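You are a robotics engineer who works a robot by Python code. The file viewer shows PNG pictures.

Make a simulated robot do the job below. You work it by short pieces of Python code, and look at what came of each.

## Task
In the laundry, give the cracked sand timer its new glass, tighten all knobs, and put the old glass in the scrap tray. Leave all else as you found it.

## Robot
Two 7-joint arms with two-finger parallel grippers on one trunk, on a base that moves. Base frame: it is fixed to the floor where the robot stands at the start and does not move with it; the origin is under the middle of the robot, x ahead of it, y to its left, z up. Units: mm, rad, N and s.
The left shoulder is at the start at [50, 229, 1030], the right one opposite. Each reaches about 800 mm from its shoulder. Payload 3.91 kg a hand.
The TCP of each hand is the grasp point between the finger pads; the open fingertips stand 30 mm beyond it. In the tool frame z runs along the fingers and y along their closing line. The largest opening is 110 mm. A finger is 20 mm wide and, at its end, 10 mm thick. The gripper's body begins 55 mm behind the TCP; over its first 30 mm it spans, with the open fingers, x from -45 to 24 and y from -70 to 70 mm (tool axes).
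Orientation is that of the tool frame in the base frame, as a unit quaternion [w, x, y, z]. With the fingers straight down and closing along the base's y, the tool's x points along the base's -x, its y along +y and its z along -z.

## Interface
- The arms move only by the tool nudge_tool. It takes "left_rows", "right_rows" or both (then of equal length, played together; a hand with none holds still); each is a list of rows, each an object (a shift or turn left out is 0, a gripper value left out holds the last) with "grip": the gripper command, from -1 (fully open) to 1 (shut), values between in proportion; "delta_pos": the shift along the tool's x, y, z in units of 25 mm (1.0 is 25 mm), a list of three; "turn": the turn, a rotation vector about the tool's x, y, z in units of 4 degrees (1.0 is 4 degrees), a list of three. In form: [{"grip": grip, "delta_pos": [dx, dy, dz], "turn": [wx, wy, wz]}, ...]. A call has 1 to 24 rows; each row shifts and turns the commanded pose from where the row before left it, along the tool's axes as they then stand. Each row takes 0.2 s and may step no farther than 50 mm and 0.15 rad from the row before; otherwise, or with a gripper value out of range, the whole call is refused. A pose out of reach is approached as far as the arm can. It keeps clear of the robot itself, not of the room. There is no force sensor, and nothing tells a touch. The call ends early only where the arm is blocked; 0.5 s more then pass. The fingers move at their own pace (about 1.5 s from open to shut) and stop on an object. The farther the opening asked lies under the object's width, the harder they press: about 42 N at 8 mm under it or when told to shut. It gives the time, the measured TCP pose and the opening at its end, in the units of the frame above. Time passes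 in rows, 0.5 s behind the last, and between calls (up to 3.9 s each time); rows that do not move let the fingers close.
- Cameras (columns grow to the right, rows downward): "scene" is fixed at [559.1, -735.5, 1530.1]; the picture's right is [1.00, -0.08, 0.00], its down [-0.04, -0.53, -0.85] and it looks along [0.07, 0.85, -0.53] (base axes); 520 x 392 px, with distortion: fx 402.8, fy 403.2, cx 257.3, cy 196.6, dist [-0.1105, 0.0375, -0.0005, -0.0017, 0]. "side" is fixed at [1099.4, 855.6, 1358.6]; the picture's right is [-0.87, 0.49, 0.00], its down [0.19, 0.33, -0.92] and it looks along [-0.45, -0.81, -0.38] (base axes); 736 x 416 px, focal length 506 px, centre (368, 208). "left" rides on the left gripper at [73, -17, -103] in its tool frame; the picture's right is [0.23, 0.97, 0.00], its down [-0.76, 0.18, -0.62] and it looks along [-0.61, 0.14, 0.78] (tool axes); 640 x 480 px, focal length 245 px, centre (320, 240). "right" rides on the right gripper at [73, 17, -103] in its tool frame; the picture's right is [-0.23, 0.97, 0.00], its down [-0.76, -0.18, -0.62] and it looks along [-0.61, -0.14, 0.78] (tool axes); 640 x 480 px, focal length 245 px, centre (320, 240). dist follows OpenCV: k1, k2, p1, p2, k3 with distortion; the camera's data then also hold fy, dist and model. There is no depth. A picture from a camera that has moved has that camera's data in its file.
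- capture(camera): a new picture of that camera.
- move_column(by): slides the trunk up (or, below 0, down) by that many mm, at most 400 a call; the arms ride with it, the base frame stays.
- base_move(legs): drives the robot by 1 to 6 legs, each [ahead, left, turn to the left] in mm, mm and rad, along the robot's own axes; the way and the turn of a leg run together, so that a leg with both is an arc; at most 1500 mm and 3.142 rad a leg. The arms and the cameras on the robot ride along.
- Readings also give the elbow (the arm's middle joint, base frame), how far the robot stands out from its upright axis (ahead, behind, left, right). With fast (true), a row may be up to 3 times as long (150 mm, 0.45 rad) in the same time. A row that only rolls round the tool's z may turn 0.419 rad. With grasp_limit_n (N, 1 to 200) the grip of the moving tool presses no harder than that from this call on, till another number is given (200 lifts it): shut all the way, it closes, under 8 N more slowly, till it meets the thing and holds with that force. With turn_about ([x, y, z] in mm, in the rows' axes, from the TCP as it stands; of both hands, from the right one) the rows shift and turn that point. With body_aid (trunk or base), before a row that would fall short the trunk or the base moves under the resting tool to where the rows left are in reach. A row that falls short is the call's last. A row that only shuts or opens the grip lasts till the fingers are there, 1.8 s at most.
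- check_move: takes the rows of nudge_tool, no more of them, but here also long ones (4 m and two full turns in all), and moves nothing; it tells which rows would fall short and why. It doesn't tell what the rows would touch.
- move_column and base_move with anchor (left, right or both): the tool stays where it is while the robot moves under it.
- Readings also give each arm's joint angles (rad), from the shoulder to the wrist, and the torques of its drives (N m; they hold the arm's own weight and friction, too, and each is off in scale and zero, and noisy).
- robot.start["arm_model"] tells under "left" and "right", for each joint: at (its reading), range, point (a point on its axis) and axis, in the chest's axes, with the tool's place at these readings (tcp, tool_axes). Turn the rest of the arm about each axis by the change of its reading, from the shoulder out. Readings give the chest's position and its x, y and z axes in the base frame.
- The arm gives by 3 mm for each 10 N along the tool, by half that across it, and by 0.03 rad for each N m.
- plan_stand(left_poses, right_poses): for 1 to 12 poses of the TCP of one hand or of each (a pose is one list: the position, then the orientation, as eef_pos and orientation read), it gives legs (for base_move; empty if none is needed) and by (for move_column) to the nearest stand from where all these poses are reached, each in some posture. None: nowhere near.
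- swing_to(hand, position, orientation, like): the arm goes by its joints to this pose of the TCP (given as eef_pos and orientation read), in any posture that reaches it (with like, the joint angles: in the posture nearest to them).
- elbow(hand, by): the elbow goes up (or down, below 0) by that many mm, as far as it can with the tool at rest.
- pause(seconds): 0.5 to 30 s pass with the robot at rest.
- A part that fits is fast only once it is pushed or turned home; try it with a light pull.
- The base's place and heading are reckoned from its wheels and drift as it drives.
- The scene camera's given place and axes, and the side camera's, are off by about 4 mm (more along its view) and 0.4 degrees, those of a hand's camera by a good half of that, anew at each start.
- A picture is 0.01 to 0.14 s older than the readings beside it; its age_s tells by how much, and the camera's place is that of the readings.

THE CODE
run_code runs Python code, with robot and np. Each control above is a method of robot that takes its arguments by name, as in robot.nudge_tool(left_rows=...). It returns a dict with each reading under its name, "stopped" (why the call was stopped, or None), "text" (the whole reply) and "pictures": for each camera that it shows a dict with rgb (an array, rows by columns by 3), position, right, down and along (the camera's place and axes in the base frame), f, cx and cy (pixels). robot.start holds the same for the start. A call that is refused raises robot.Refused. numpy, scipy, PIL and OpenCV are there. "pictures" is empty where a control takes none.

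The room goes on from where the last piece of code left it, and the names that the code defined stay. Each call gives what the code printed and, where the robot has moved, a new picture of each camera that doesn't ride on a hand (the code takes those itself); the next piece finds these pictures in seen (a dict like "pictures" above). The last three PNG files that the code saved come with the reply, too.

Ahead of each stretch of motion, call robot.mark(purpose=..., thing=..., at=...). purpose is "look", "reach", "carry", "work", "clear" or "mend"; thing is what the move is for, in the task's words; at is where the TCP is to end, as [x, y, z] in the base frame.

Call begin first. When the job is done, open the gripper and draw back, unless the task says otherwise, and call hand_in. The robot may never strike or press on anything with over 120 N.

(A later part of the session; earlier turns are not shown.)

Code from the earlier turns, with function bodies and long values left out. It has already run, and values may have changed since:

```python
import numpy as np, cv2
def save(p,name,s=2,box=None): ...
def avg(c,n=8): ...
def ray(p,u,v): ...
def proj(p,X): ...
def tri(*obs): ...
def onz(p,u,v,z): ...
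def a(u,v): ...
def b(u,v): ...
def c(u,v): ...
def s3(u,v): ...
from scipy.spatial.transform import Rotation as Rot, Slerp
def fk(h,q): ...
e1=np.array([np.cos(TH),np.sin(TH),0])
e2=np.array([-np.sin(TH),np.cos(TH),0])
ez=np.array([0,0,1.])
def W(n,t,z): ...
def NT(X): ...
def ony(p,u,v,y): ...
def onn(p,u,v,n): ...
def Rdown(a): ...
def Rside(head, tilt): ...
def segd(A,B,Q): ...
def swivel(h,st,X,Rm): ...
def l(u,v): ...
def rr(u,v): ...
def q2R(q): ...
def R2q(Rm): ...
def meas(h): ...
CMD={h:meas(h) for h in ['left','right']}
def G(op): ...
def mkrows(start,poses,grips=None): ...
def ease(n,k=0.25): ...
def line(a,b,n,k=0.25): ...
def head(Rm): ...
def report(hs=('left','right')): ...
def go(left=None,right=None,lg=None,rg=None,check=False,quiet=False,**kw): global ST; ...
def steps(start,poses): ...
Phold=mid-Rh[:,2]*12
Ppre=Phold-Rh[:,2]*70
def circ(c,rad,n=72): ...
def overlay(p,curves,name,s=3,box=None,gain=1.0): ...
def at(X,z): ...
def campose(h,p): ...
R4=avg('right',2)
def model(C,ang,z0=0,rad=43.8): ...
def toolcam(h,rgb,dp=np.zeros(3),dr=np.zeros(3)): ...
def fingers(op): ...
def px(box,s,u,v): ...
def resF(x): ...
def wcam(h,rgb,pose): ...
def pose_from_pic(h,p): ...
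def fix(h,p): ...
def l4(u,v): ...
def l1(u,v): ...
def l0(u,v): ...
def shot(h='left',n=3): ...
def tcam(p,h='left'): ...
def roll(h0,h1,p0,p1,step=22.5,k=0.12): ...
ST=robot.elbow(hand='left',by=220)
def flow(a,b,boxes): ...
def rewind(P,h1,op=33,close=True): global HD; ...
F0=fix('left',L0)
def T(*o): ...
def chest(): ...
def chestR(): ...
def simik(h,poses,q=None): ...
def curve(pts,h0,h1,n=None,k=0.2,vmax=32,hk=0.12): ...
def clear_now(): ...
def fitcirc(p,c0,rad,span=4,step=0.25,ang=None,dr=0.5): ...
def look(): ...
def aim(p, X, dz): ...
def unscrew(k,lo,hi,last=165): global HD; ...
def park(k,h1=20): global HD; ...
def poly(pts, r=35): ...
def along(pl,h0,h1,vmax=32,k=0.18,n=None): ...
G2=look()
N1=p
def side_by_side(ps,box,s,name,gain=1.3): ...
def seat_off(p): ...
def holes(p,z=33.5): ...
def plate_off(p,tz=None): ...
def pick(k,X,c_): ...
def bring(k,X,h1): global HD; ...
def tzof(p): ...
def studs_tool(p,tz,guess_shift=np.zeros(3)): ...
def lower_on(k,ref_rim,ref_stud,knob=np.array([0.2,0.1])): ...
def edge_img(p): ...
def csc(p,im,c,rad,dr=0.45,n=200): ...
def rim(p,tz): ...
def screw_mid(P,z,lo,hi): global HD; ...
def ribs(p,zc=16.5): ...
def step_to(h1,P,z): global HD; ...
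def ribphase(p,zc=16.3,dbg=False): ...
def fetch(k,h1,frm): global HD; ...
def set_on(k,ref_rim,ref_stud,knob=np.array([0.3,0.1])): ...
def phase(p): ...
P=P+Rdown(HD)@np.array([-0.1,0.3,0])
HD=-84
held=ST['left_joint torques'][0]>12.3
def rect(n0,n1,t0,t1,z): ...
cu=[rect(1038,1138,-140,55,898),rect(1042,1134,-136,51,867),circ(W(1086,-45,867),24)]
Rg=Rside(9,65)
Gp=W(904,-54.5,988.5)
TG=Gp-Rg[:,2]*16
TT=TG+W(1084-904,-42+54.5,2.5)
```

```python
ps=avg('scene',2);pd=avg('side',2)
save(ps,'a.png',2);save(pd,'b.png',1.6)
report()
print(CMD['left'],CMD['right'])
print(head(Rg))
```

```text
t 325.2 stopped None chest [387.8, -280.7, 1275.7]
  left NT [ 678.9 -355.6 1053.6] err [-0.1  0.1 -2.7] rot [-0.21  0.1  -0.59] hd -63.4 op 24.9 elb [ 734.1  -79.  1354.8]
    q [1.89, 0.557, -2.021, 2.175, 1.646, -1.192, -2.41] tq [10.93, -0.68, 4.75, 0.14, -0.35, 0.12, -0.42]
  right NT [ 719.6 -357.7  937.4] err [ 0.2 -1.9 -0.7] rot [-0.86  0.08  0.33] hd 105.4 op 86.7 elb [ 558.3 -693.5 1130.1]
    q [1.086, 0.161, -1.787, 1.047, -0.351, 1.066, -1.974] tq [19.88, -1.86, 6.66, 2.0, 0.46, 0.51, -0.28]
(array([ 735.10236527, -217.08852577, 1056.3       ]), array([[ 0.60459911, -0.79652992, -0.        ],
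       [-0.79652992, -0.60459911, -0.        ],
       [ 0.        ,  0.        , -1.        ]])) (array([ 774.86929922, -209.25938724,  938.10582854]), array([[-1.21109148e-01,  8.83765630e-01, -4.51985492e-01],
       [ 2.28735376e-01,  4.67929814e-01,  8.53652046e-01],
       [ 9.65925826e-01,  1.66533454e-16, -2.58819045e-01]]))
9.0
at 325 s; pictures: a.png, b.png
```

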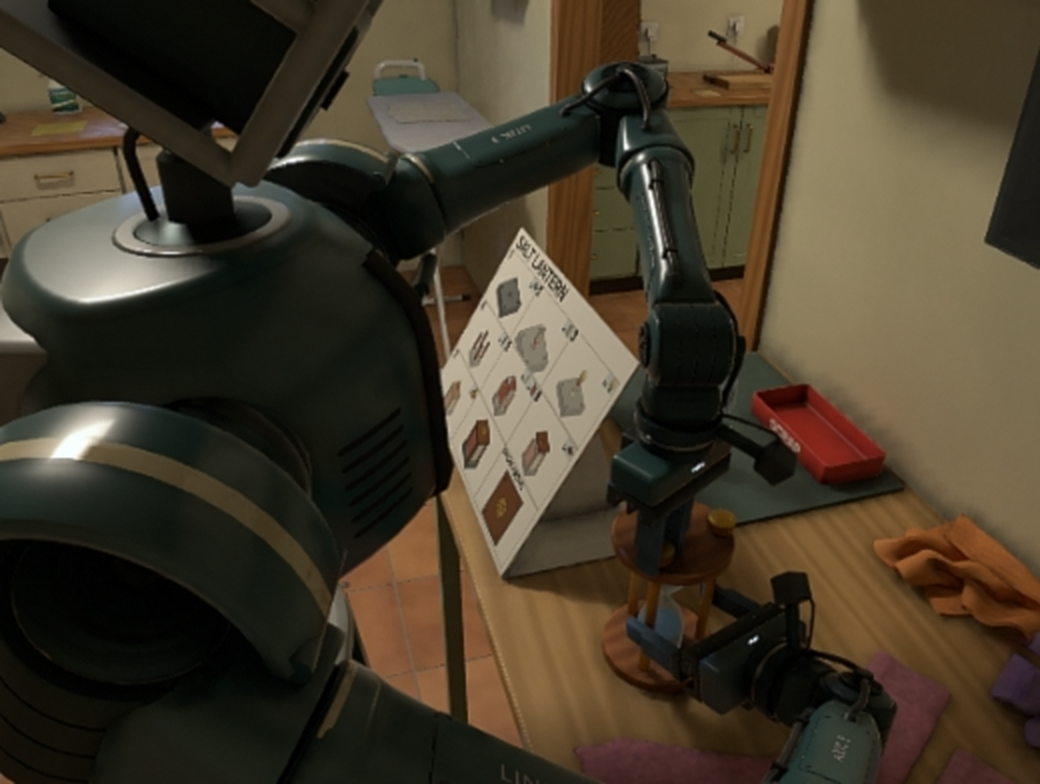

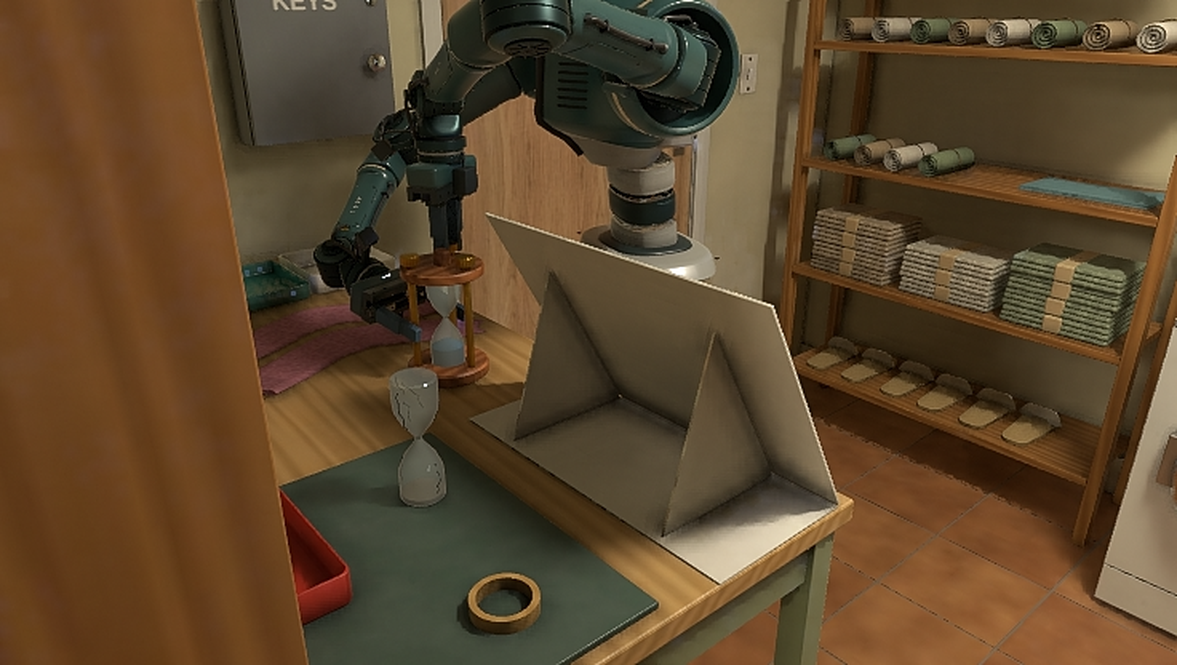

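```python
def path6(pts,R0,R1,n,r=40,k=0.2,s0=0.1,s1=0.95):
    pl=poly(pts,r);d=np.r_[0,np.cumsum(np.linalg.norm(np.diff(pl,axis=0),axis=1))]
    sl=Slerp([0,1],Rot.from_matrix([R0,R1]));out=[]
    for s in ease(n,k):
        u=np.clip((s-s0)/(s1-s0),0,1);u=0.5*u+0.5*(3*u*u-2*u**3)
        out.append((np.array([np.interp(s*d[-1],d,pl[:,j]) for j in range(3)]),sl(u).as_matrix()))
    return out
p0,R0=CMD['left']
HV=TG-55*Rg[:,2]
print(NT(HV))
pts=[p0,at(p0,1118),W(850,-290,1118),W(872,-130,1100),HV]
PL=path6(pts,R0,Rg,22,r=45)
print(steps(CMD['left'],PL))
for (X,Rm),(q,E,c) in zip(PL,simik('left',PL)): print(NT(X),q.round(2),E,round(c))
go(left=PL,check=True)
```

```text
[ 874.4  -59.2 1052.8]
(np.float64(24.879293241822023), np.float64(0.10428710922201057))
[ 678.9 -355.7 1062.9] [ 1.91  0.56 -2.01  2.18  1.67 -1.21 -2.43] [ 732.6  -79.1 1357.7] 141
[ 678.9 -355.7 1075.1] [ 1.93  0.57 -1.99  2.18  1.71 -1.23 -2.44] [ 730.2  -76.4 1363.8] 149
[ 679.4 -355.6 1092.9] [ 1.97  0.58 -1.96  2.18  1.76 -1.26 -2.45] [ 726.5  -72.4 1372.3] 162
[ 691.4 -350.9 1111.6] [ 2.    0.61 -1.94  2.16  1.8  -1.29 -2.49] [ 720.9  -61.5 1379.3] 173
[ 713.7 -342.4 1117.7] [ 2.01  0.66 -1.95  2.12  1.8  -1.3  -2.51] [ 716.6  -48.1 1379.1] 172
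[ 736.9 -333.4 1118. ] [ 2.02  0.69 -1.97  2.08  1.77 -1.3  -2.52] [ 713.5  -37.1 1376.3] 168
[ 760.2 -324.5 1118. ] [ 2.02  0.73 -1.98  2.04  1.75 -1.3  -2.51] [ 710.6  -27.9 1373.6] 165
[ 783.4 -315.6 1118. ] [ 2.02  0.75 -2.    2.    1.72 -1.29 -2.49] [ 708.1  -20.3 1371.1] 162
[ 806.6 -306.7 1118. ] [ 2.02  0.77 -2.02  1.96  1.69 -1.28 -2.45] [ 706.1  -14.5 1368.8] 161
[ 828.5 -295.  1117.6] [ 2.02  0.8  -2.03  1.92  1.65 -1.27 -2.41] [ 703.5   -7.7 1366.3] 159
[ 845.2 -276.9 1116.2] [ 2.02  0.84 -2.05  1.91  1.61 -1.25 -2.36] [ 697.8    4.6 1362.8] 155
[ 854.5 -254.  1113.9] [ 2.03  0.9  -2.08  1.92  1.56 -1.24 -2.3 ] [ 688.6   21.5 1358.4] 149
[ 858.3 -229.6 1111.2] [ 2.05  0.98 -2.1   1.96  1.5  -1.24 -2.22] [ 676.8   40.2 1352.9] 142
[ 861.7 -205.1 1108.5] [ 2.06  1.05 -2.13  1.98  1.45 -1.24 -2.16] [ 664.    57.7 1346.2] 135
[ 865.  -180.6 1105.7] [ 2.07  1.12 -2.15  2.    1.39 -1.24 -2.1 ] [ 650.7   73.8 1338.5] 130
[ 868.2 -156.2 1102.1] [ 2.08  1.19 -2.16  2.02  1.34 -1.24 -2.06] [ 636.9   88.3 1329.9] 123
[ 870.7 -132.4 1095.4] [ 2.08  1.26 -2.18  2.02  1.29 -1.23 -2.03] [ 623.3  101.  1320.3] 114
[ 872.5 -109.7 1085.4] [ 2.08  1.32 -2.2   2.02  1.23 -1.22 -2.  ] [ 610.3  111.6 1310.4] 102
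[ 873.3  -89.7 1073.1] [ 2.06  1.37 -2.22  2.02  1.18 -1.19 -1.98] [ 598.9  119.8 1301.5] 89
[ 873.8  -74.8 1063.2] [ 2.05  1.41 -2.23  2.01  1.16 -1.17 -1.99] [ 590.4  125.2 1295.2] 79
[ 874.2  -64.7 1056.5] [ 2.04  1.43 -2.24  2.    1.14 -1.15 -2.02] [ 584.7  128.5 1291.2] 73
[ 874.4  -59.2 1052.8] [ 2.04  1.44 -2.25  1.99  1.14 -1.14 -2.03] [ 581.7  130.2 1289.2] 70
every row is in reach
at 325 s; pictures: scene, side
```

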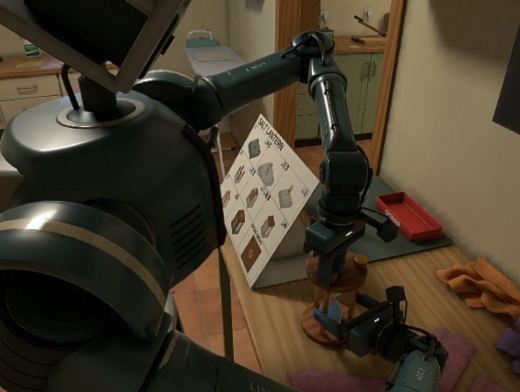

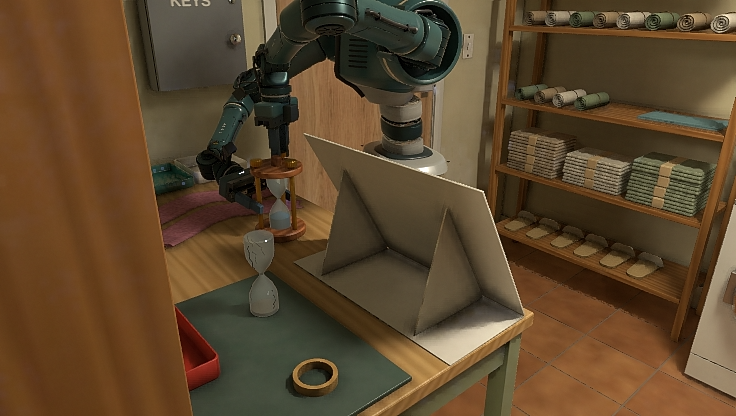

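```python
robot.mark(purpose='clear',thing='knob',at=[float(v) for v in p0])
go(left=[CMD['left']],lg=[G(35)],quiet=True)
print(ST['left_opening'])
if ST['left_opening']>32 and not ST['stopped']:
    pr,Rr=CMD['right']
    RP=[(pr,Rr)]*8+line((pr,Rr),(Phold,Rr),8)+[(Phold,Rr)]*6
    lg=[G(35)]*4+[G(66)]*18
    robot.mark(purpose='reach',thing='old glass',at=[float(v) for v in HV])
    go(left=PL,right=RP,lg=lg,rg=[1]*22)
    print(clear_now())
    p=look()
    c,sc=fitcirc(p,W(903.5,-55,1004),23.6,span=6)
    print(NT(c),sc)
    overlay(p,[circ(c,23.6)],'a.png',2,gain=1.4)
    pr_=avg('right',2);save(pr_,'b.png',1.5)
```

```text
34.7
t 330.6 stopped None chest [387.9, -280.7, 1276.2]
  left NT [ 874.4  -58.9 1051.7] err [ 0.1  0.3 -1.1] rot [ 0.27 -0.08 -0.04] hd 9.0 op 65.8 elb [ 584.7  131.7 1290.6]
    q [1.979, 1.447, -2.19, 1.99, 1.129, -1.14, -2.026] tq [8.04, -4.36, 5.65, 0.03, -0.33, 0.19, -0.01]
  right NT [ 708.3 -323.   937.8] err [-0.8 -1.7 -0.3] rot [-0.13  0.45  0.08] hd 106.4 op 86.7 elb [ 561.5 -678.  1123.7]
    q [1.07, 0.105, -1.789, 1.063, -0.367, 1.007, -1.953] tq [19.24, -3.26, 7.57, 1.92, 0.56, 0.54, -0.23]
67
[ 904.8  -52.8 1004. ] 0.5662232804741171
at 331 s; pictures: scene, side, a.png, b.png
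```

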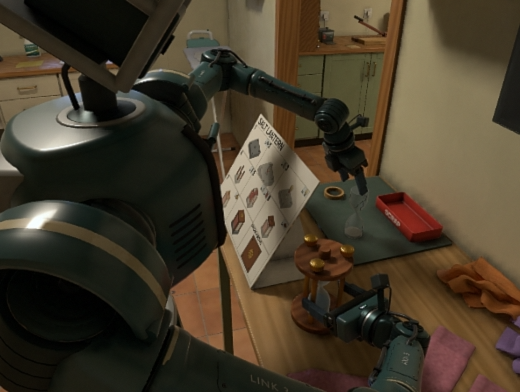

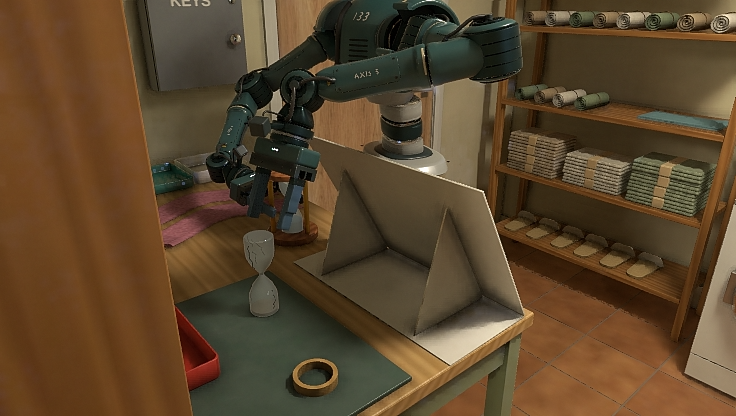

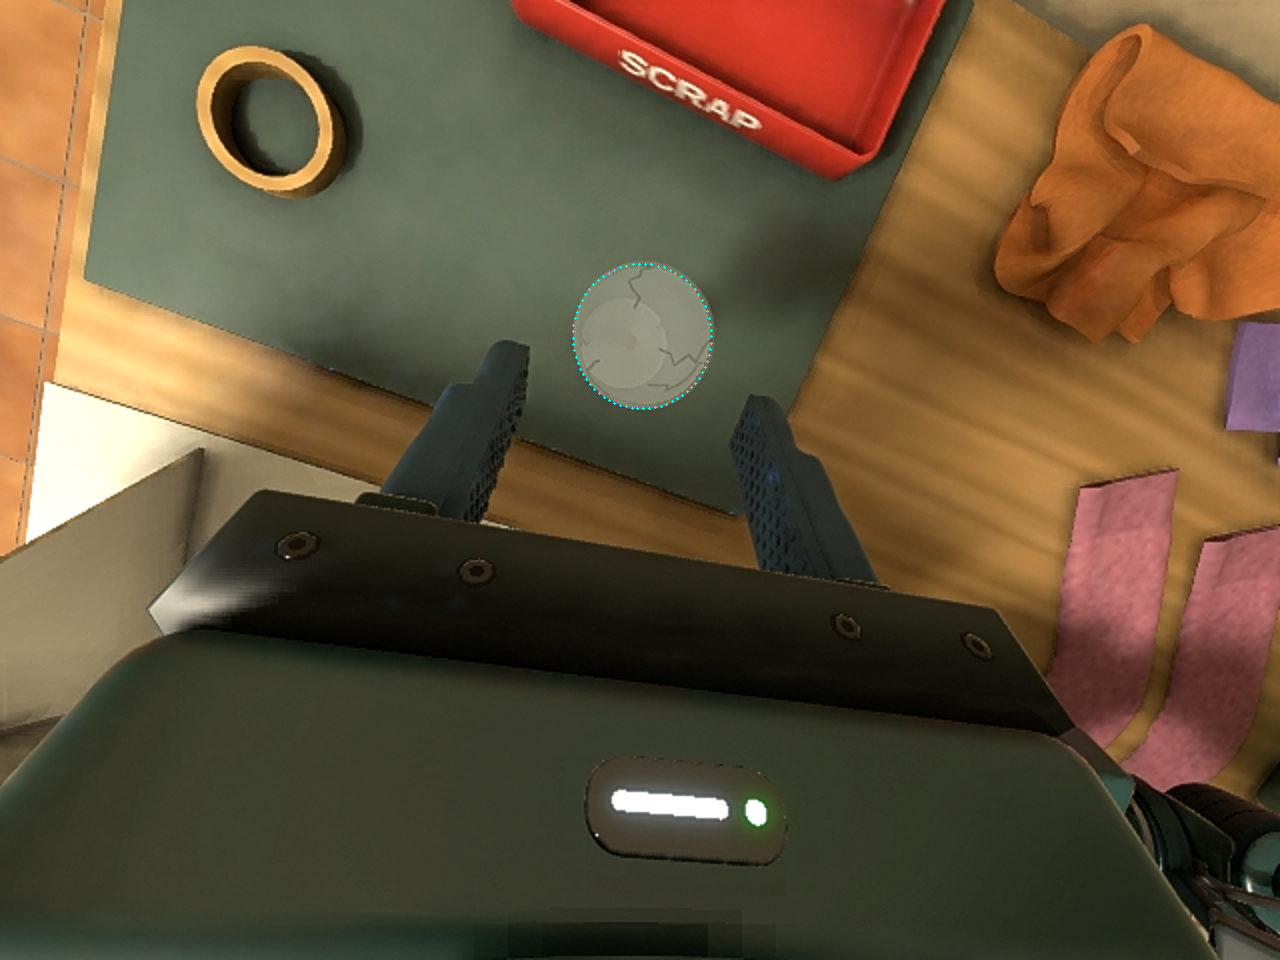

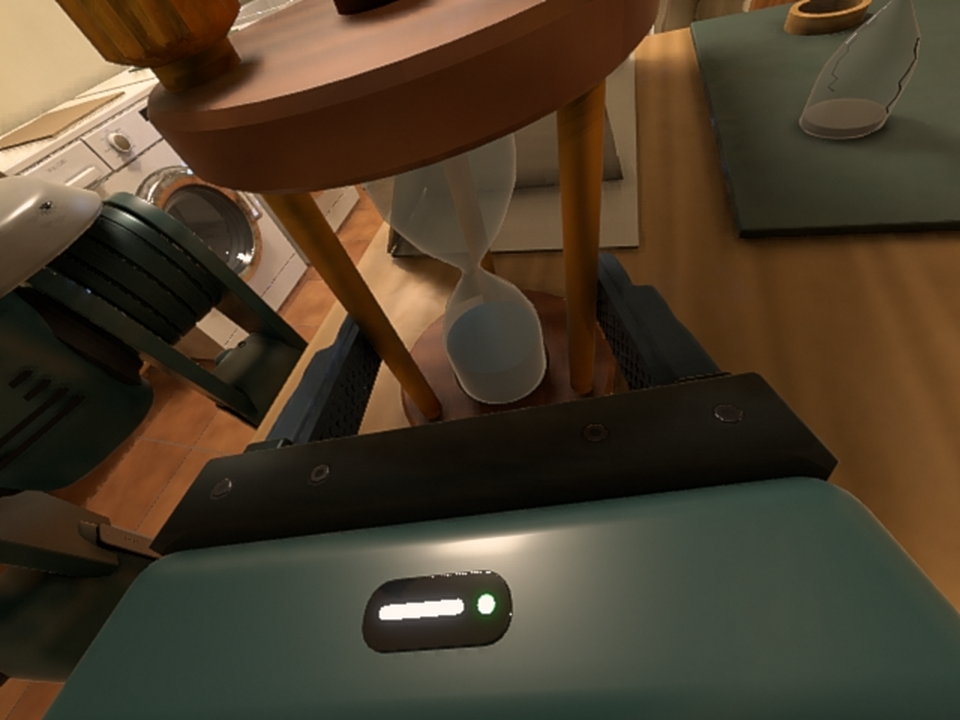

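```python
ps=avg('scene',6)
im=np.clip(ps['rgb'].astype(float)*1.5,0,255).astype(np.uint8)
save(im,'a.png',8,(280,220,380,345))
def rect(n0,n1,t0,t1,z,m=30):
    return np.array([W(n,t0,z) for n in np.linspace(n0,n1,m)]+[W(n,t1,z) for n in np.linspace(n0,n1,m)]+[W(n0,t,z) for t in np.linspace(t0,t1,m)]+[W(n1,t,z) for t in np.linspace(t0,t1,m)])
overlay(p,[rect(1038,1135,-141,55,898),circ(W(1084,-42,867),23.6),circ(at(c,864),23.6),circ(c,23.6)],'b.png',3,(200,0,560,260),gain=1.2)
print(p['pose'])
```

```text
(array([ 868.20620898,  112.87138846, 1051.20047344]), array([[ 0.8508216 ,  0.34733375,  0.39428653],
       [ 0.31420414, -0.93773926,  0.14805687],
       [ 0.4211631 , -0.00208353, -0.90698252]]))
at 331 s; pictures: a.png, b.png
```

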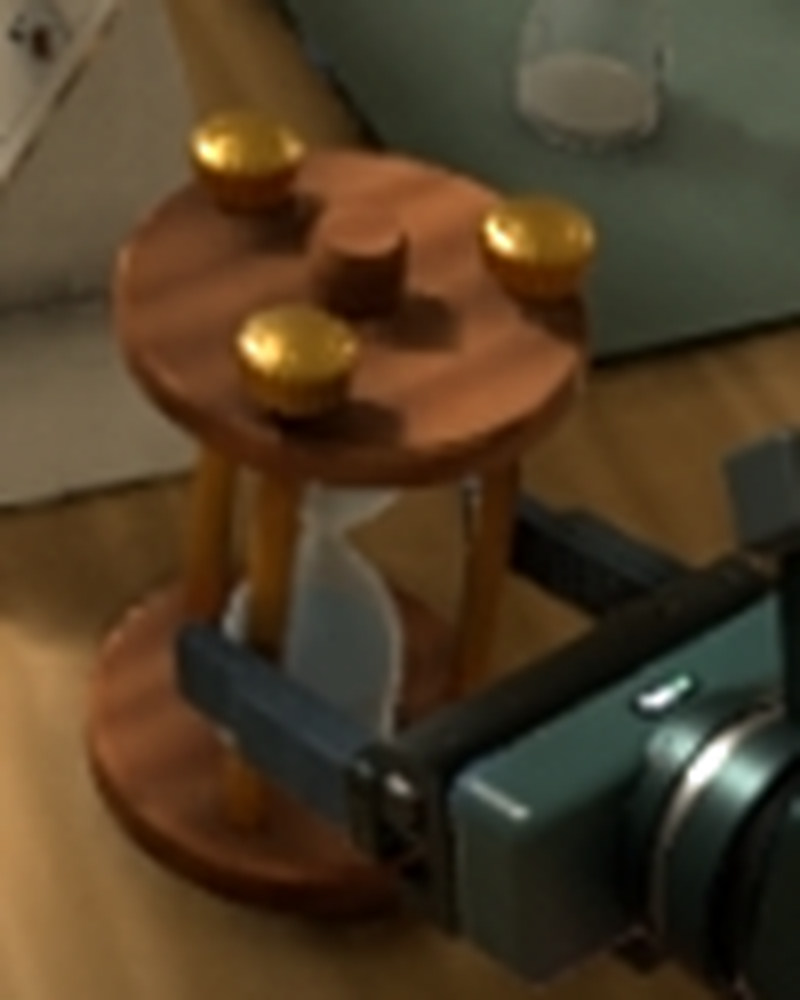

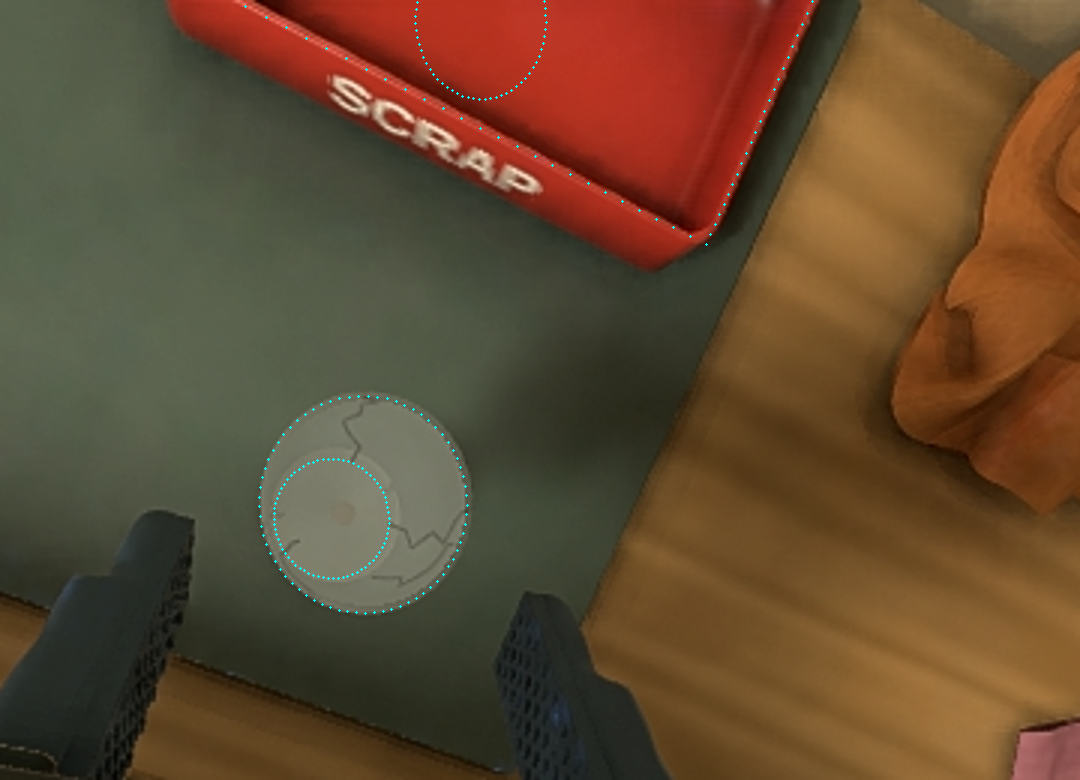

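```python
TG2=TG+e1*1.0+e2*1.2
pr,Rr=CMD['right']
Pout=Phold-100*Rr[:,2]+ez*10
RP=[(pr,Rr)]*3+line((pr,Rr),(Pout,Rr),7)
LP=line(CMD['left'],(TG2,Rg),7);LP+=[LP[-1]]*3
t=go(left=LP,right=RP,lg=[G(66)]*10,rg=[-1]*10,check=True)
if 'every row is in reach' in t:
    robot.mark(purpose='reach',thing='old glass',at=[float(v) for v in TG2])
    go(left=LP,right=RP,lg=[G(66)]*10,rg=[-1]*10)
    p=look()
    c2,sc=fitcirc(p,c,23.6,span=4)
    P,Rm=p['pose']
    print(NT(c2),sc,'glass axis at grasp height in tool',Rm.T@(at(c2,988.5)-P))
    overlay(p,[circ(c2,23.6)],'a.png',2,gain=1.4)
    print(clear_now())
```

```text
every row is in reach
t 333.0 stopped None chest [387.8, -280.6, 1276.3]
  left NT [898.7 -53.9 999.6] err [ 0.4  0.5 -3.4] rot [ 0.27 -0.08 -0.04] hd 9.0 op 65.8 elb [ 609.3  116.4 1286.8]
    q [1.794, 1.353, -2.166, 1.845, 1.086, -0.974, -1.997] tq [8.93, -2.43, 5.36, 0.11, -0.41, 0.14, 0.05]
  right NT [ 736.6 -416.9  972.5] err [-0.3 -3.1 -1.5] rot [-0.13  0.45  0.08] hd 106.4 op 110.1 elb [ 552.3 -728.2 1151.9]
    q [1.154, 0.269, -1.74, 1.063, -0.36, 1.201, -1.939] tq [20.78, -0.55, 6.92, 2.28, 0.56, 0.33, -0.11]
[ 903.7  -53.3 1004. ] 0.7082100724113002 glass axis at grasp height in tool [-0.78152109  1.54349356 14.83941478]
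39
at 333 s; pictures: scene, side, a.png
```

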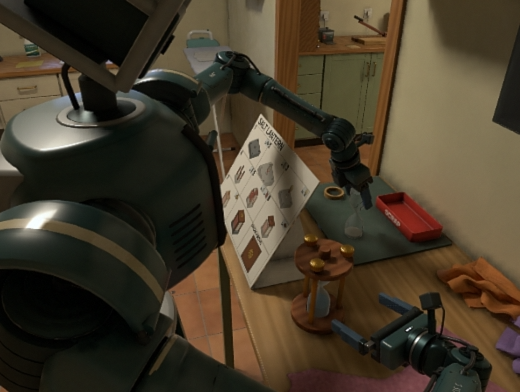

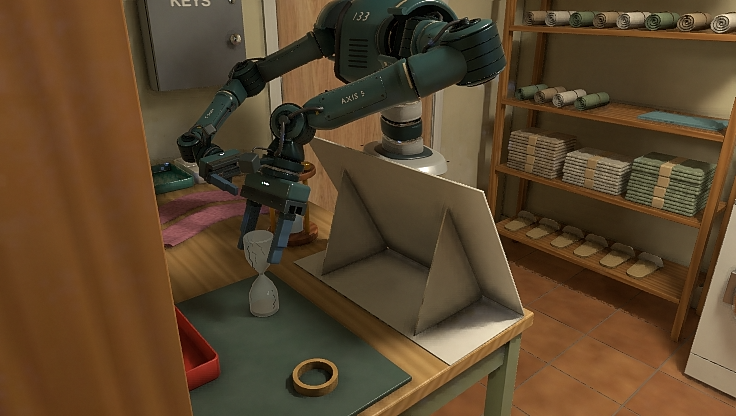

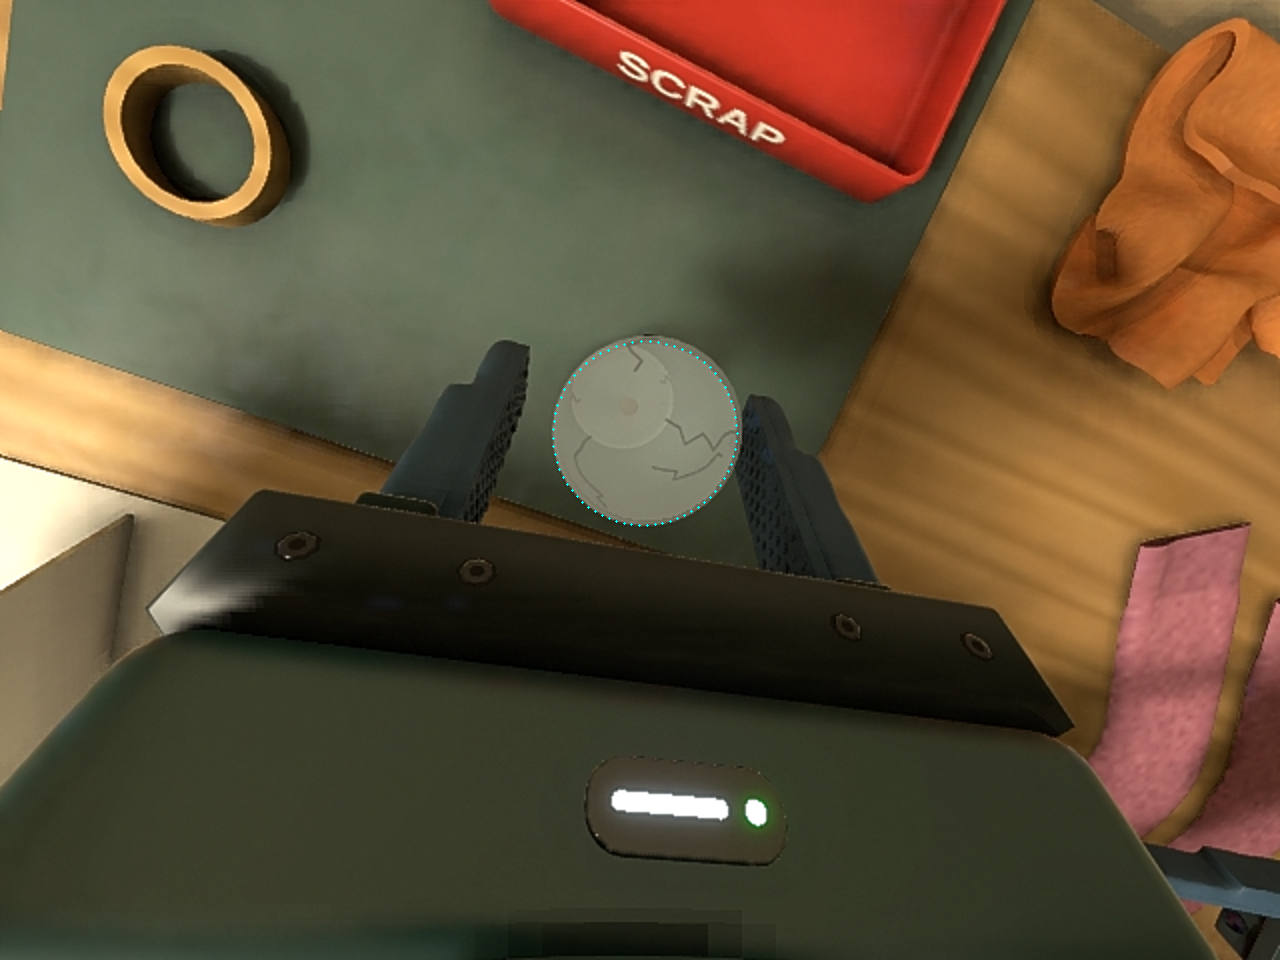

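```python
Pg=CMD['left'][0]+Rg[:,1]*1.0
robot.mark(purpose='reach',thing='old glass',at=[float(v) for v in Pg])
go(left=[(Pg,Rg),(Pg,Rg)],lg=[G(58),1],grasp_limit_n=12)
p=look()
c3,sc=fitcirc(p,c2,23.6,span=4);P,Rm=p['pose']
print(NT(c3),sc,Rm.T@(at(c3,988.5)-P))
overlay(p,[circ(c3,23.6)],'a.png',2,gain=1.4)
ZG=meas('left')[0][2];print('meas z at grasp',ZG)
TT2=at(TT+e1*1.5,Pg[2]+3+6)
pts=[Pg,at(Pg,1070),at(TT2,1070),TT2]
pl=poly(pts,35);d=np.r_[0,np.cumsum(np.linalg.norm(np.diff(pl,axis=0),axis=1))]
PL=[(np.array([np.interp(s*d[-1],d,pl[:,j]) for j in range(3)]),Rg) for s in ease(16,.28)]
print(steps(CMD['left'],PL))
for (X,Rm),(q,E,cl) in zip(PL,simik('left',PL)): print(NT(X),q.round(2),E,round(cl))
go(left=PL,check=True)
```

```text
t 334.6 stopped None chest [387.8, -280.6, 1276.3]
  left NT [ 899.6  -56.  1001.4] err [ 1.1 -0.6 -1.6] rot [ 0.27 -0.08 -0.04] hd 9.0 op 47.3 elb [ 607.3  113.9 1283.7]
    q [1.792, 1.347, -2.166, 1.843, 1.087, -0.974, -1.993] tq [8.7, -2.94, 5.35, 0.15, -0.43, 0.14, 0.05]
  right NT [ 736.2 -416.9  972.4] err [-0.6 -3.1 -1.6] rot [-0.13  0.45  0.08] hd 106.4 op 110.1 elb [ 552.3 -728.2 1151.9]
    q [1.154, 0.269, -1.74, 1.065, -0.36, 1.199, -1.939] tq [20.84, -1.12, 7.02, 1.76, 0.57, 0.42, -0.15]
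[ 905.1  -52.9 1004. ] 0.7698562019983329 [-0.52366361 -0.36211275 13.7620132 ]
meas z at grasp 1001.4
(np.float64(21.98676106879276), np.float64(0.0))
[ 898.5  -55.3 1008.8] [ 1.81  1.36 -2.16  1.85  1.1  -0.99 -2.01] [ 605.9  116.8 1284.8] 45
[ 898.5  -55.3 1019.4] [ 1.83  1.37 -2.14  1.86  1.12 -1.02 -2.03] [ 603.   118.5 1286. ] 52
[ 898.5  -55.3 1035. ] [ 1.87  1.39 -2.13  1.88  1.14 -1.07 -2.05] [ 599.3  120.7 1287.7] 63
[ 902.3  -55.1 1054.9] [ 1.9   1.39 -2.1   1.87  1.18 -1.11 -2.09] [ 598.   121.3 1290.5] 79
[ 919.   -53.9 1068.1] [ 1.92  1.35 -2.09  1.81  1.23 -1.12 -2.14] [ 606.9  115.5 1295.7] 93
[ 940.8  -52.5 1070. ] [ 1.91  1.29 -2.08  1.71  1.27 -1.1  -2.18] [ 620.9  105.7 1300.4] 100
[ 962.7  -51.  1070. ] [ 1.89  1.24 -2.08  1.61  1.32 -1.07 -2.22] [ 635.1   94.5 1303.8] 106
[ 984.6  -49.5 1070. ] [ 1.86  1.17 -2.08  1.5   1.37 -1.04 -2.28] [ 649.3   82.  1306.2] 111
[1006.6  -48.  1070. ] [ 1.84  1.11 -2.07  1.38  1.42 -1.02 -2.34] [ 663.4   68.1 1307.1] 116
[1028.5  -46.5 1070. ] [ 1.8   1.05 -2.05  1.26  1.48 -1.   -2.41] [ 677.5   52.5 1306.4] 120
[1050.4  -45.  1069.7] [ 1.76  0.97 -2.04  1.11  1.54 -0.98 -2.49] [ 691.7   34.7 1303.6] 118
[1070.6  -43.6 1062.2] [ 1.71  0.9  -2.01  0.96  1.61 -0.97 -2.58] [ 705.7   14.7 1295.7] 107
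[1078.7  -43.1 1044. ] [ 1.65  0.86 -2.    0.88  1.64 -0.93 -2.62] [ 712.7    3.5 1284.9] 96
[1078.8  -43.1 1028.4] [ 1.62  0.85 -2.    0.86  1.64 -0.9  -2.62] [7.1440e+02 6.0000e-01 1.2776e+03] 88
[1078.8  -43.1 1017.8] [ 1.59  0.84 -2.    0.85  1.65 -0.88 -2.62] [ 715.5   -1.5 1272.4] 83
[1078.8  -43.1 1012. ] [ 1.58  0.84 -2.    0.84  1.65 -0.87 -2.63] [ 716.1   -2.8 1269.6] 80
every row is in reach
at 335 s; pictures: scene, side, a.png
```

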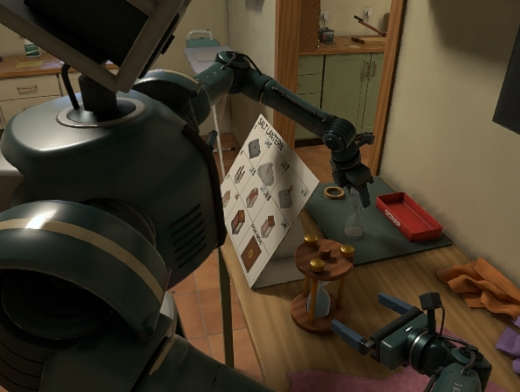

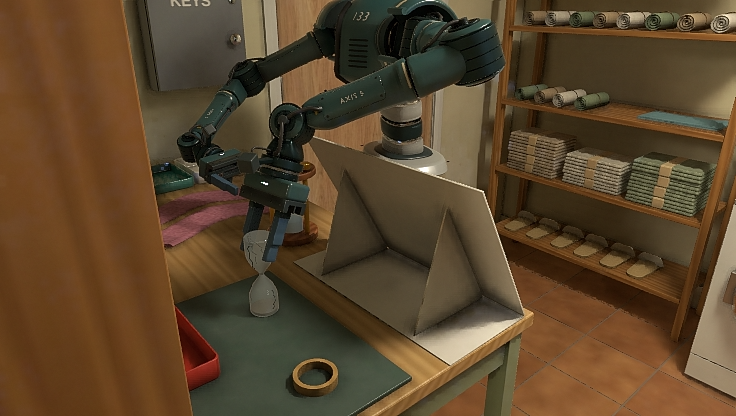

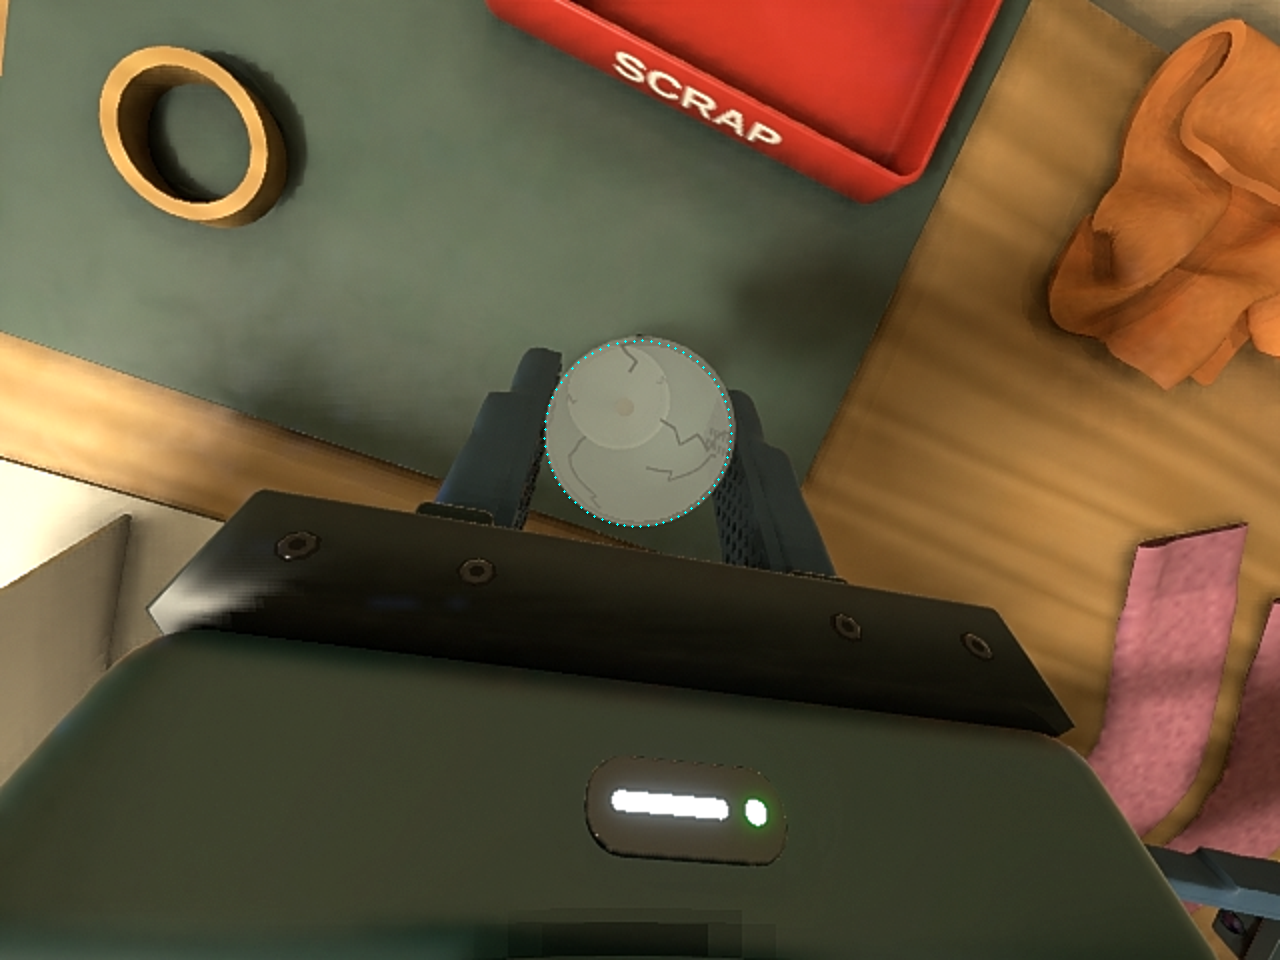

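```python
robot.mark(purpose='carry',thing='old glass',at=[float(v) for v in at(TT2,1005)])
go(left=PL,lg=[1]*len(PL))
p=look();P,Rm=p['pose']
c4,sc=fitcirc(p,P+Rm@(Rg.T@(c3-Pg)),23.6,span=4)
print(NT(P),NT(c4),sc,Rm.T@(c4-P))
overlay(p,[circ(c4,23.6),rect(1038,1135,-141,55,898)],'a.png',2,gain=1.2)
ps=avg('scene',4);save(np.clip(ps['rgb']*1.4,0,255).astype(np.uint8),'b.png',7,(350,130,470,260))
```

```text
t 338.1 stopped None chest [387.6, -280.9, 1277.5]
  left NT [1079.   -43.3 1010.7] err [ 0.2 -0.3 -1.3] rot [ 0.03 -0.01 -0.09] hd 9.1 op 47.3 elb [ 717.6   -3.1 1266.6]
    q [1.55, 0.833, -1.958, 0.824, 1.62, -0.878, -2.625] tq [15.02, -0.48, 3.91, -1.7, -0.28, 0.52, 0.05]
  right NT [ 736.2 -416.7  972.3] err [-0.7 -2.9 -1.7] rot [-0.13  0.45  0.08] hd 106.4 op 110.1 elb [ 556.  -722.1 1158.9]
    q [1.168, 0.264, -1.777, 1.058, -0.323, 1.194, -1.962] tq [21.51, -0.69, 6.98, 1.64, 0.57, 0.37, -0.13]
[1078.8  -41.5 1009.5] [1083.7  -40.4 1010.5] 0.6592094743230275 [ 4.97516122 -0.34575758  1.21744496]
at 338 s; pictures: scene, side, a.png, b.png
```

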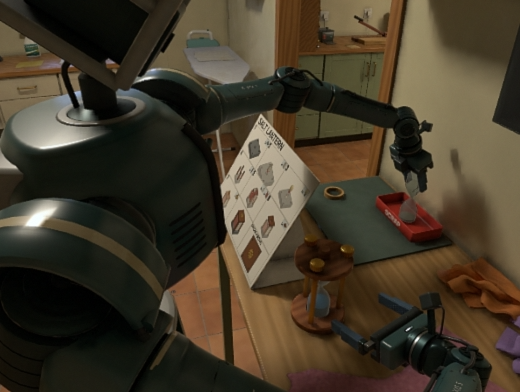

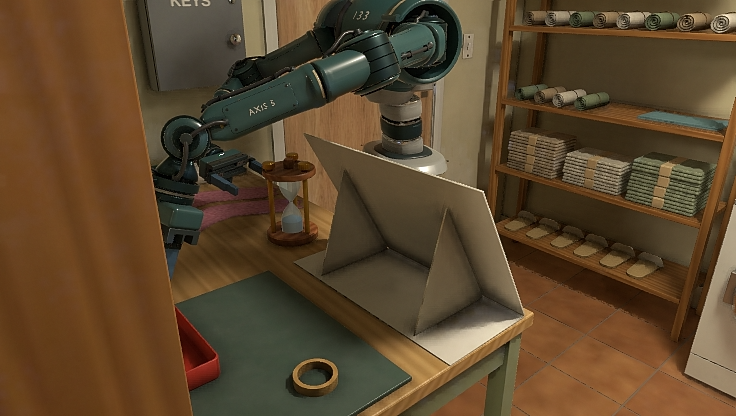

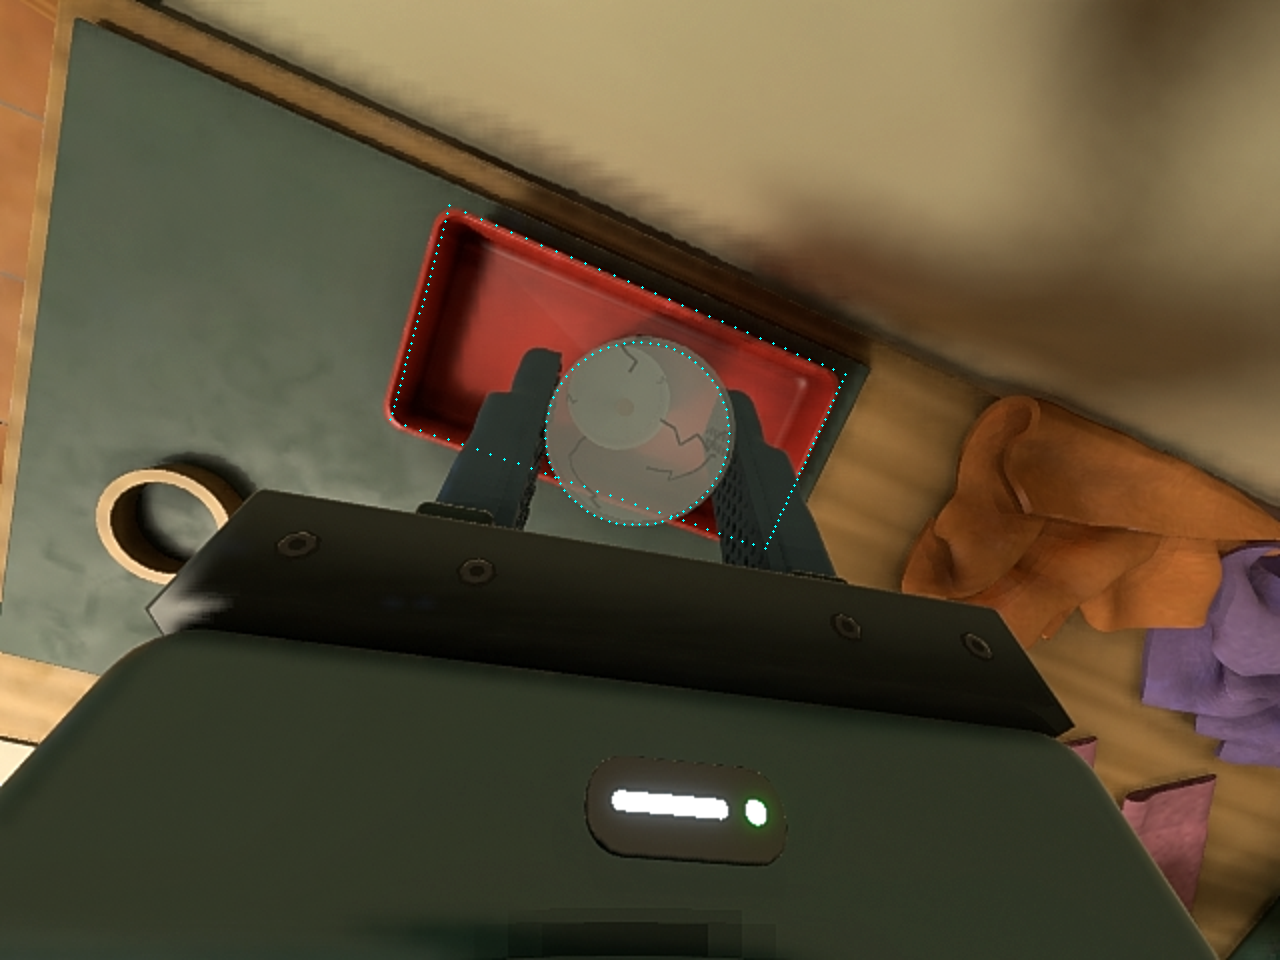

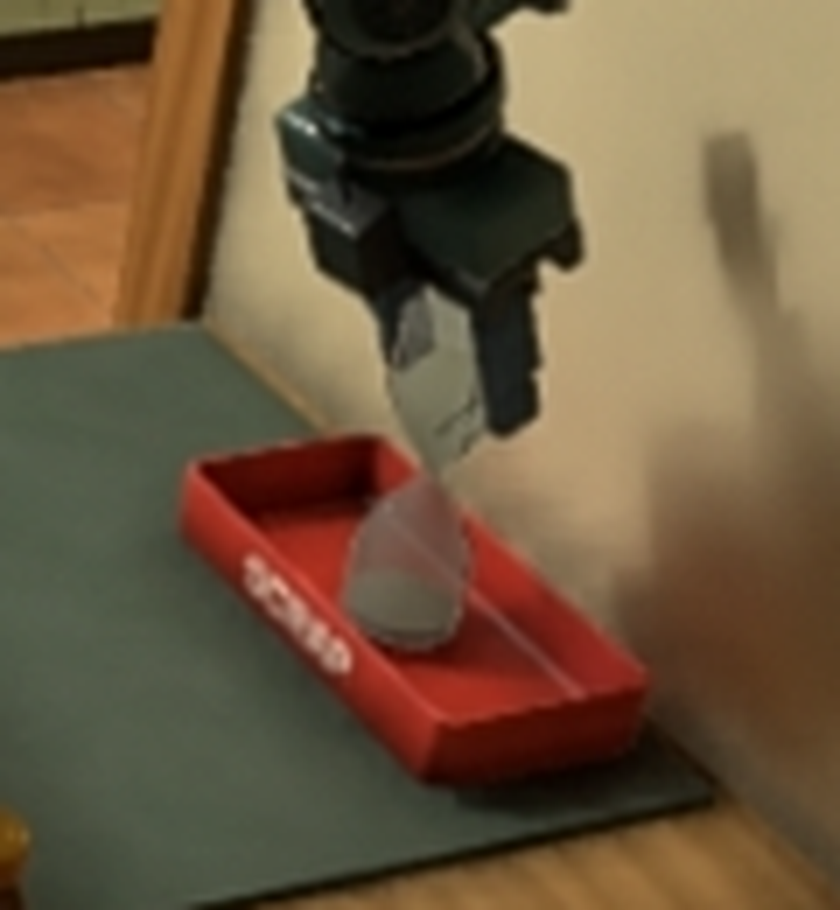

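```python
tq0=np.array(ST['left_joint torques'])
go(left=[(at(TT2,z),Rg) for z in (1009,1006.5,1004.8,1004)],lg=[1]*4)
print(np.array(ST['left_joint torques'])-tq0)
p=look();P,Rm=p['pose']
c5,sc=fitcirc(p,P+Rm@(Rg.T@(c3-Pg)),23.6,span=4)
print(NT(P),NT(c5),sc,Rm.T@(c5-P))
ps2=avg('scene',4);save(np.clip(ps2['rgb']*1.4,0,255).astype(np.uint8),'b.png',7,(350,130,470,260))
```

```text
t 339.2 stopped None chest [386.9, -280.9, 1278.9]
  left NT [1079.3  -41.9 1004.4] err [0.5 1.1 0.4] rot [ 0.36  0.05 -0.02] hd 9.0 op 47.3 elb [ 714.9   -1.8 1263.2]
    q [1.536, 0.827, -1.953, 0.817, 1.618, -0.867, -2.625] tq [11.49, -0.88, 2.9, -1.32, -0.16, 0.35, 0.11]
  right NT [ 736.  -417.2  972.5] err [-0.9 -3.4 -1.5] rot [-0.06  0.27  0.06] hd 106.5 op 110.1 elb [ 556.  -722.1 1158.9]
    q [1.168, 0.264, -1.777, 1.058, -0.323, 1.196, -1.962] tq [20.52, -1.3, 6.77, 1.32, 0.58, 0.41, -0.12]
[-3.53 -0.4  -1.01  0.38  0.12 -0.17  0.06]
[1079.1  -41.6 1004.7] [1084.   -40.5 1005.7] 0.6812156625577711 [ 4.9244963  -0.32880356  1.18784814]
at 339 s; pictures: scene, side, b.png
```

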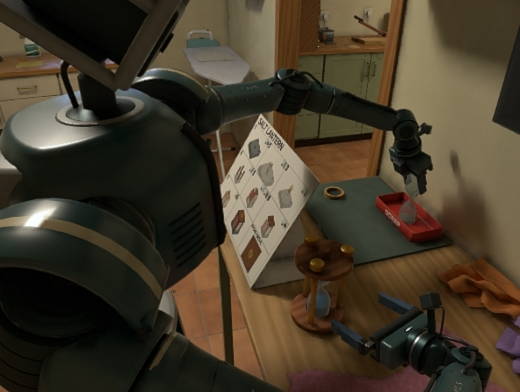

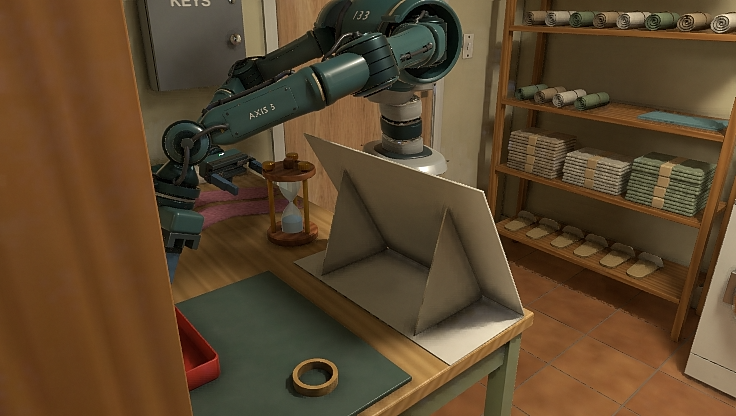

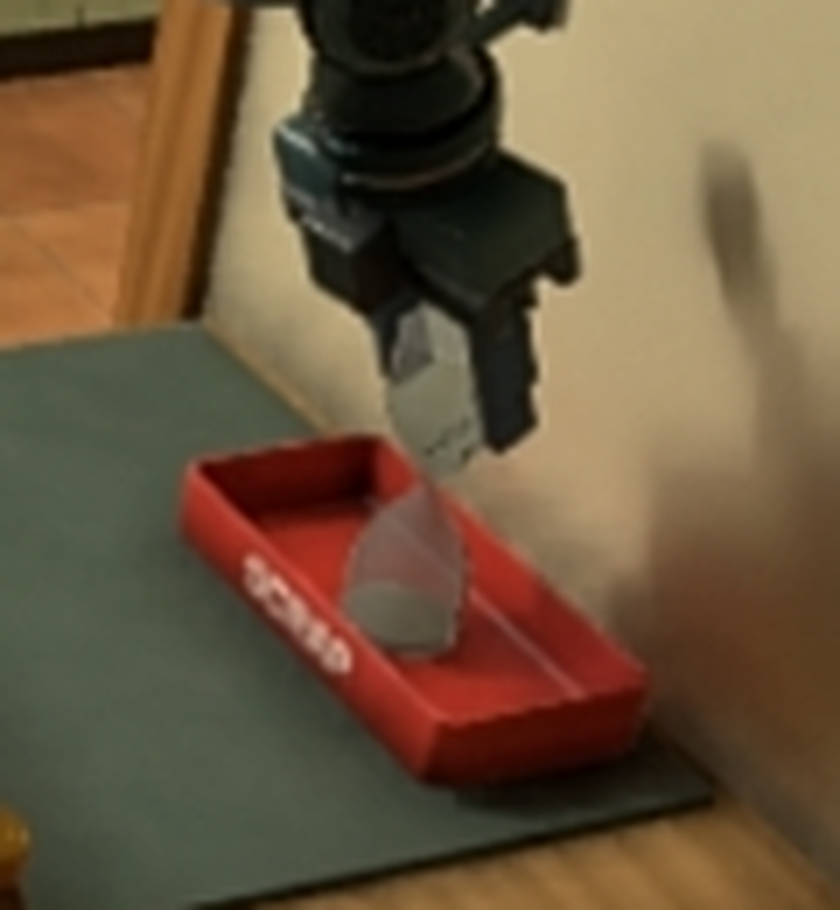

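```python
Pc=CMD['left'][0]
Pend=Pc-110*Rg[:,2]-e1*60+ez*15
pl=poly([Pc,Pc-85*Rg[:,2],Pend],35);d=np.r_[0,np.cumsum(np.linalg.norm(np.diff(pl,axis=0),axis=1))]
PL=[(np.array([np.interp(s*d[-1],d,pl[:,j]) for j in range(3)]),Rg) for s in ease(9,.3)]
print([round(c_) for _,_,c_ in simik('left',PL)],NT(Pend))
t=go(left=PL,check=True)
if 'every row is in reach' in t:
    robot.mark(purpose='clear',thing='old glass',at=[float(v) for v in Pend])
    go(left=[(Pc,Rg)],lg=[G(72)],quiet=True)
    print(ST['left_opening'])
    if ST['left_opening']>62:
        go(left=PL,lg=[-1]*9)
    p=look();save(p,'a.png',2)
    ps2=avg('scene',5);save(np.clip(ps2['rgb']*1.4,0,255).astype(np.uint8),'b.png',5,(270,130,480,350))
    pd=avg('side',5);save(np.clip(pd['rgb']*1.4,0,255).astype(np.uint8),'c.png',9,(240,140,340,260))
```

```text
[79, 89, 103, 115, 125, 131, 133, 135, 136] [ 972.9  -50.3 1118.7]
every row is in reach
72.1
t 342.3 stopped None chest [387.7, -280.0, 1278.6]
  left NT [ 973.5  -49.9 1116.9] err [ 0.6  0.4 -1.8] rot [ 0.36  0.05 -0.02] hd 9.0 op 110.3 elb [ 637.8   89.7 1314.4]
    q [1.955, 1.215, -2.037, 1.569, 1.372, -1.166, -2.286] tq [10.26, -4.87, 5.86, -0.73, -0.48, 0.2, 0.08]
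  right NT [ 736.3 -416.8  972.3] err [-0.6 -3.  -1.7] rot [0.02 0.22 0.12] hd 106.2 op 110.1 elb [ 554.8 -724.9 1157.9]
    q [1.171, 0.262, -1.785, 1.058, -0.314, 1.194, -1.965] tq [21.3, -0.55, 6.87, 1.55, 0.6, 0.38, -0.13]
at 342 s; pictures: scene, side, a.png, b.png, c.png
```

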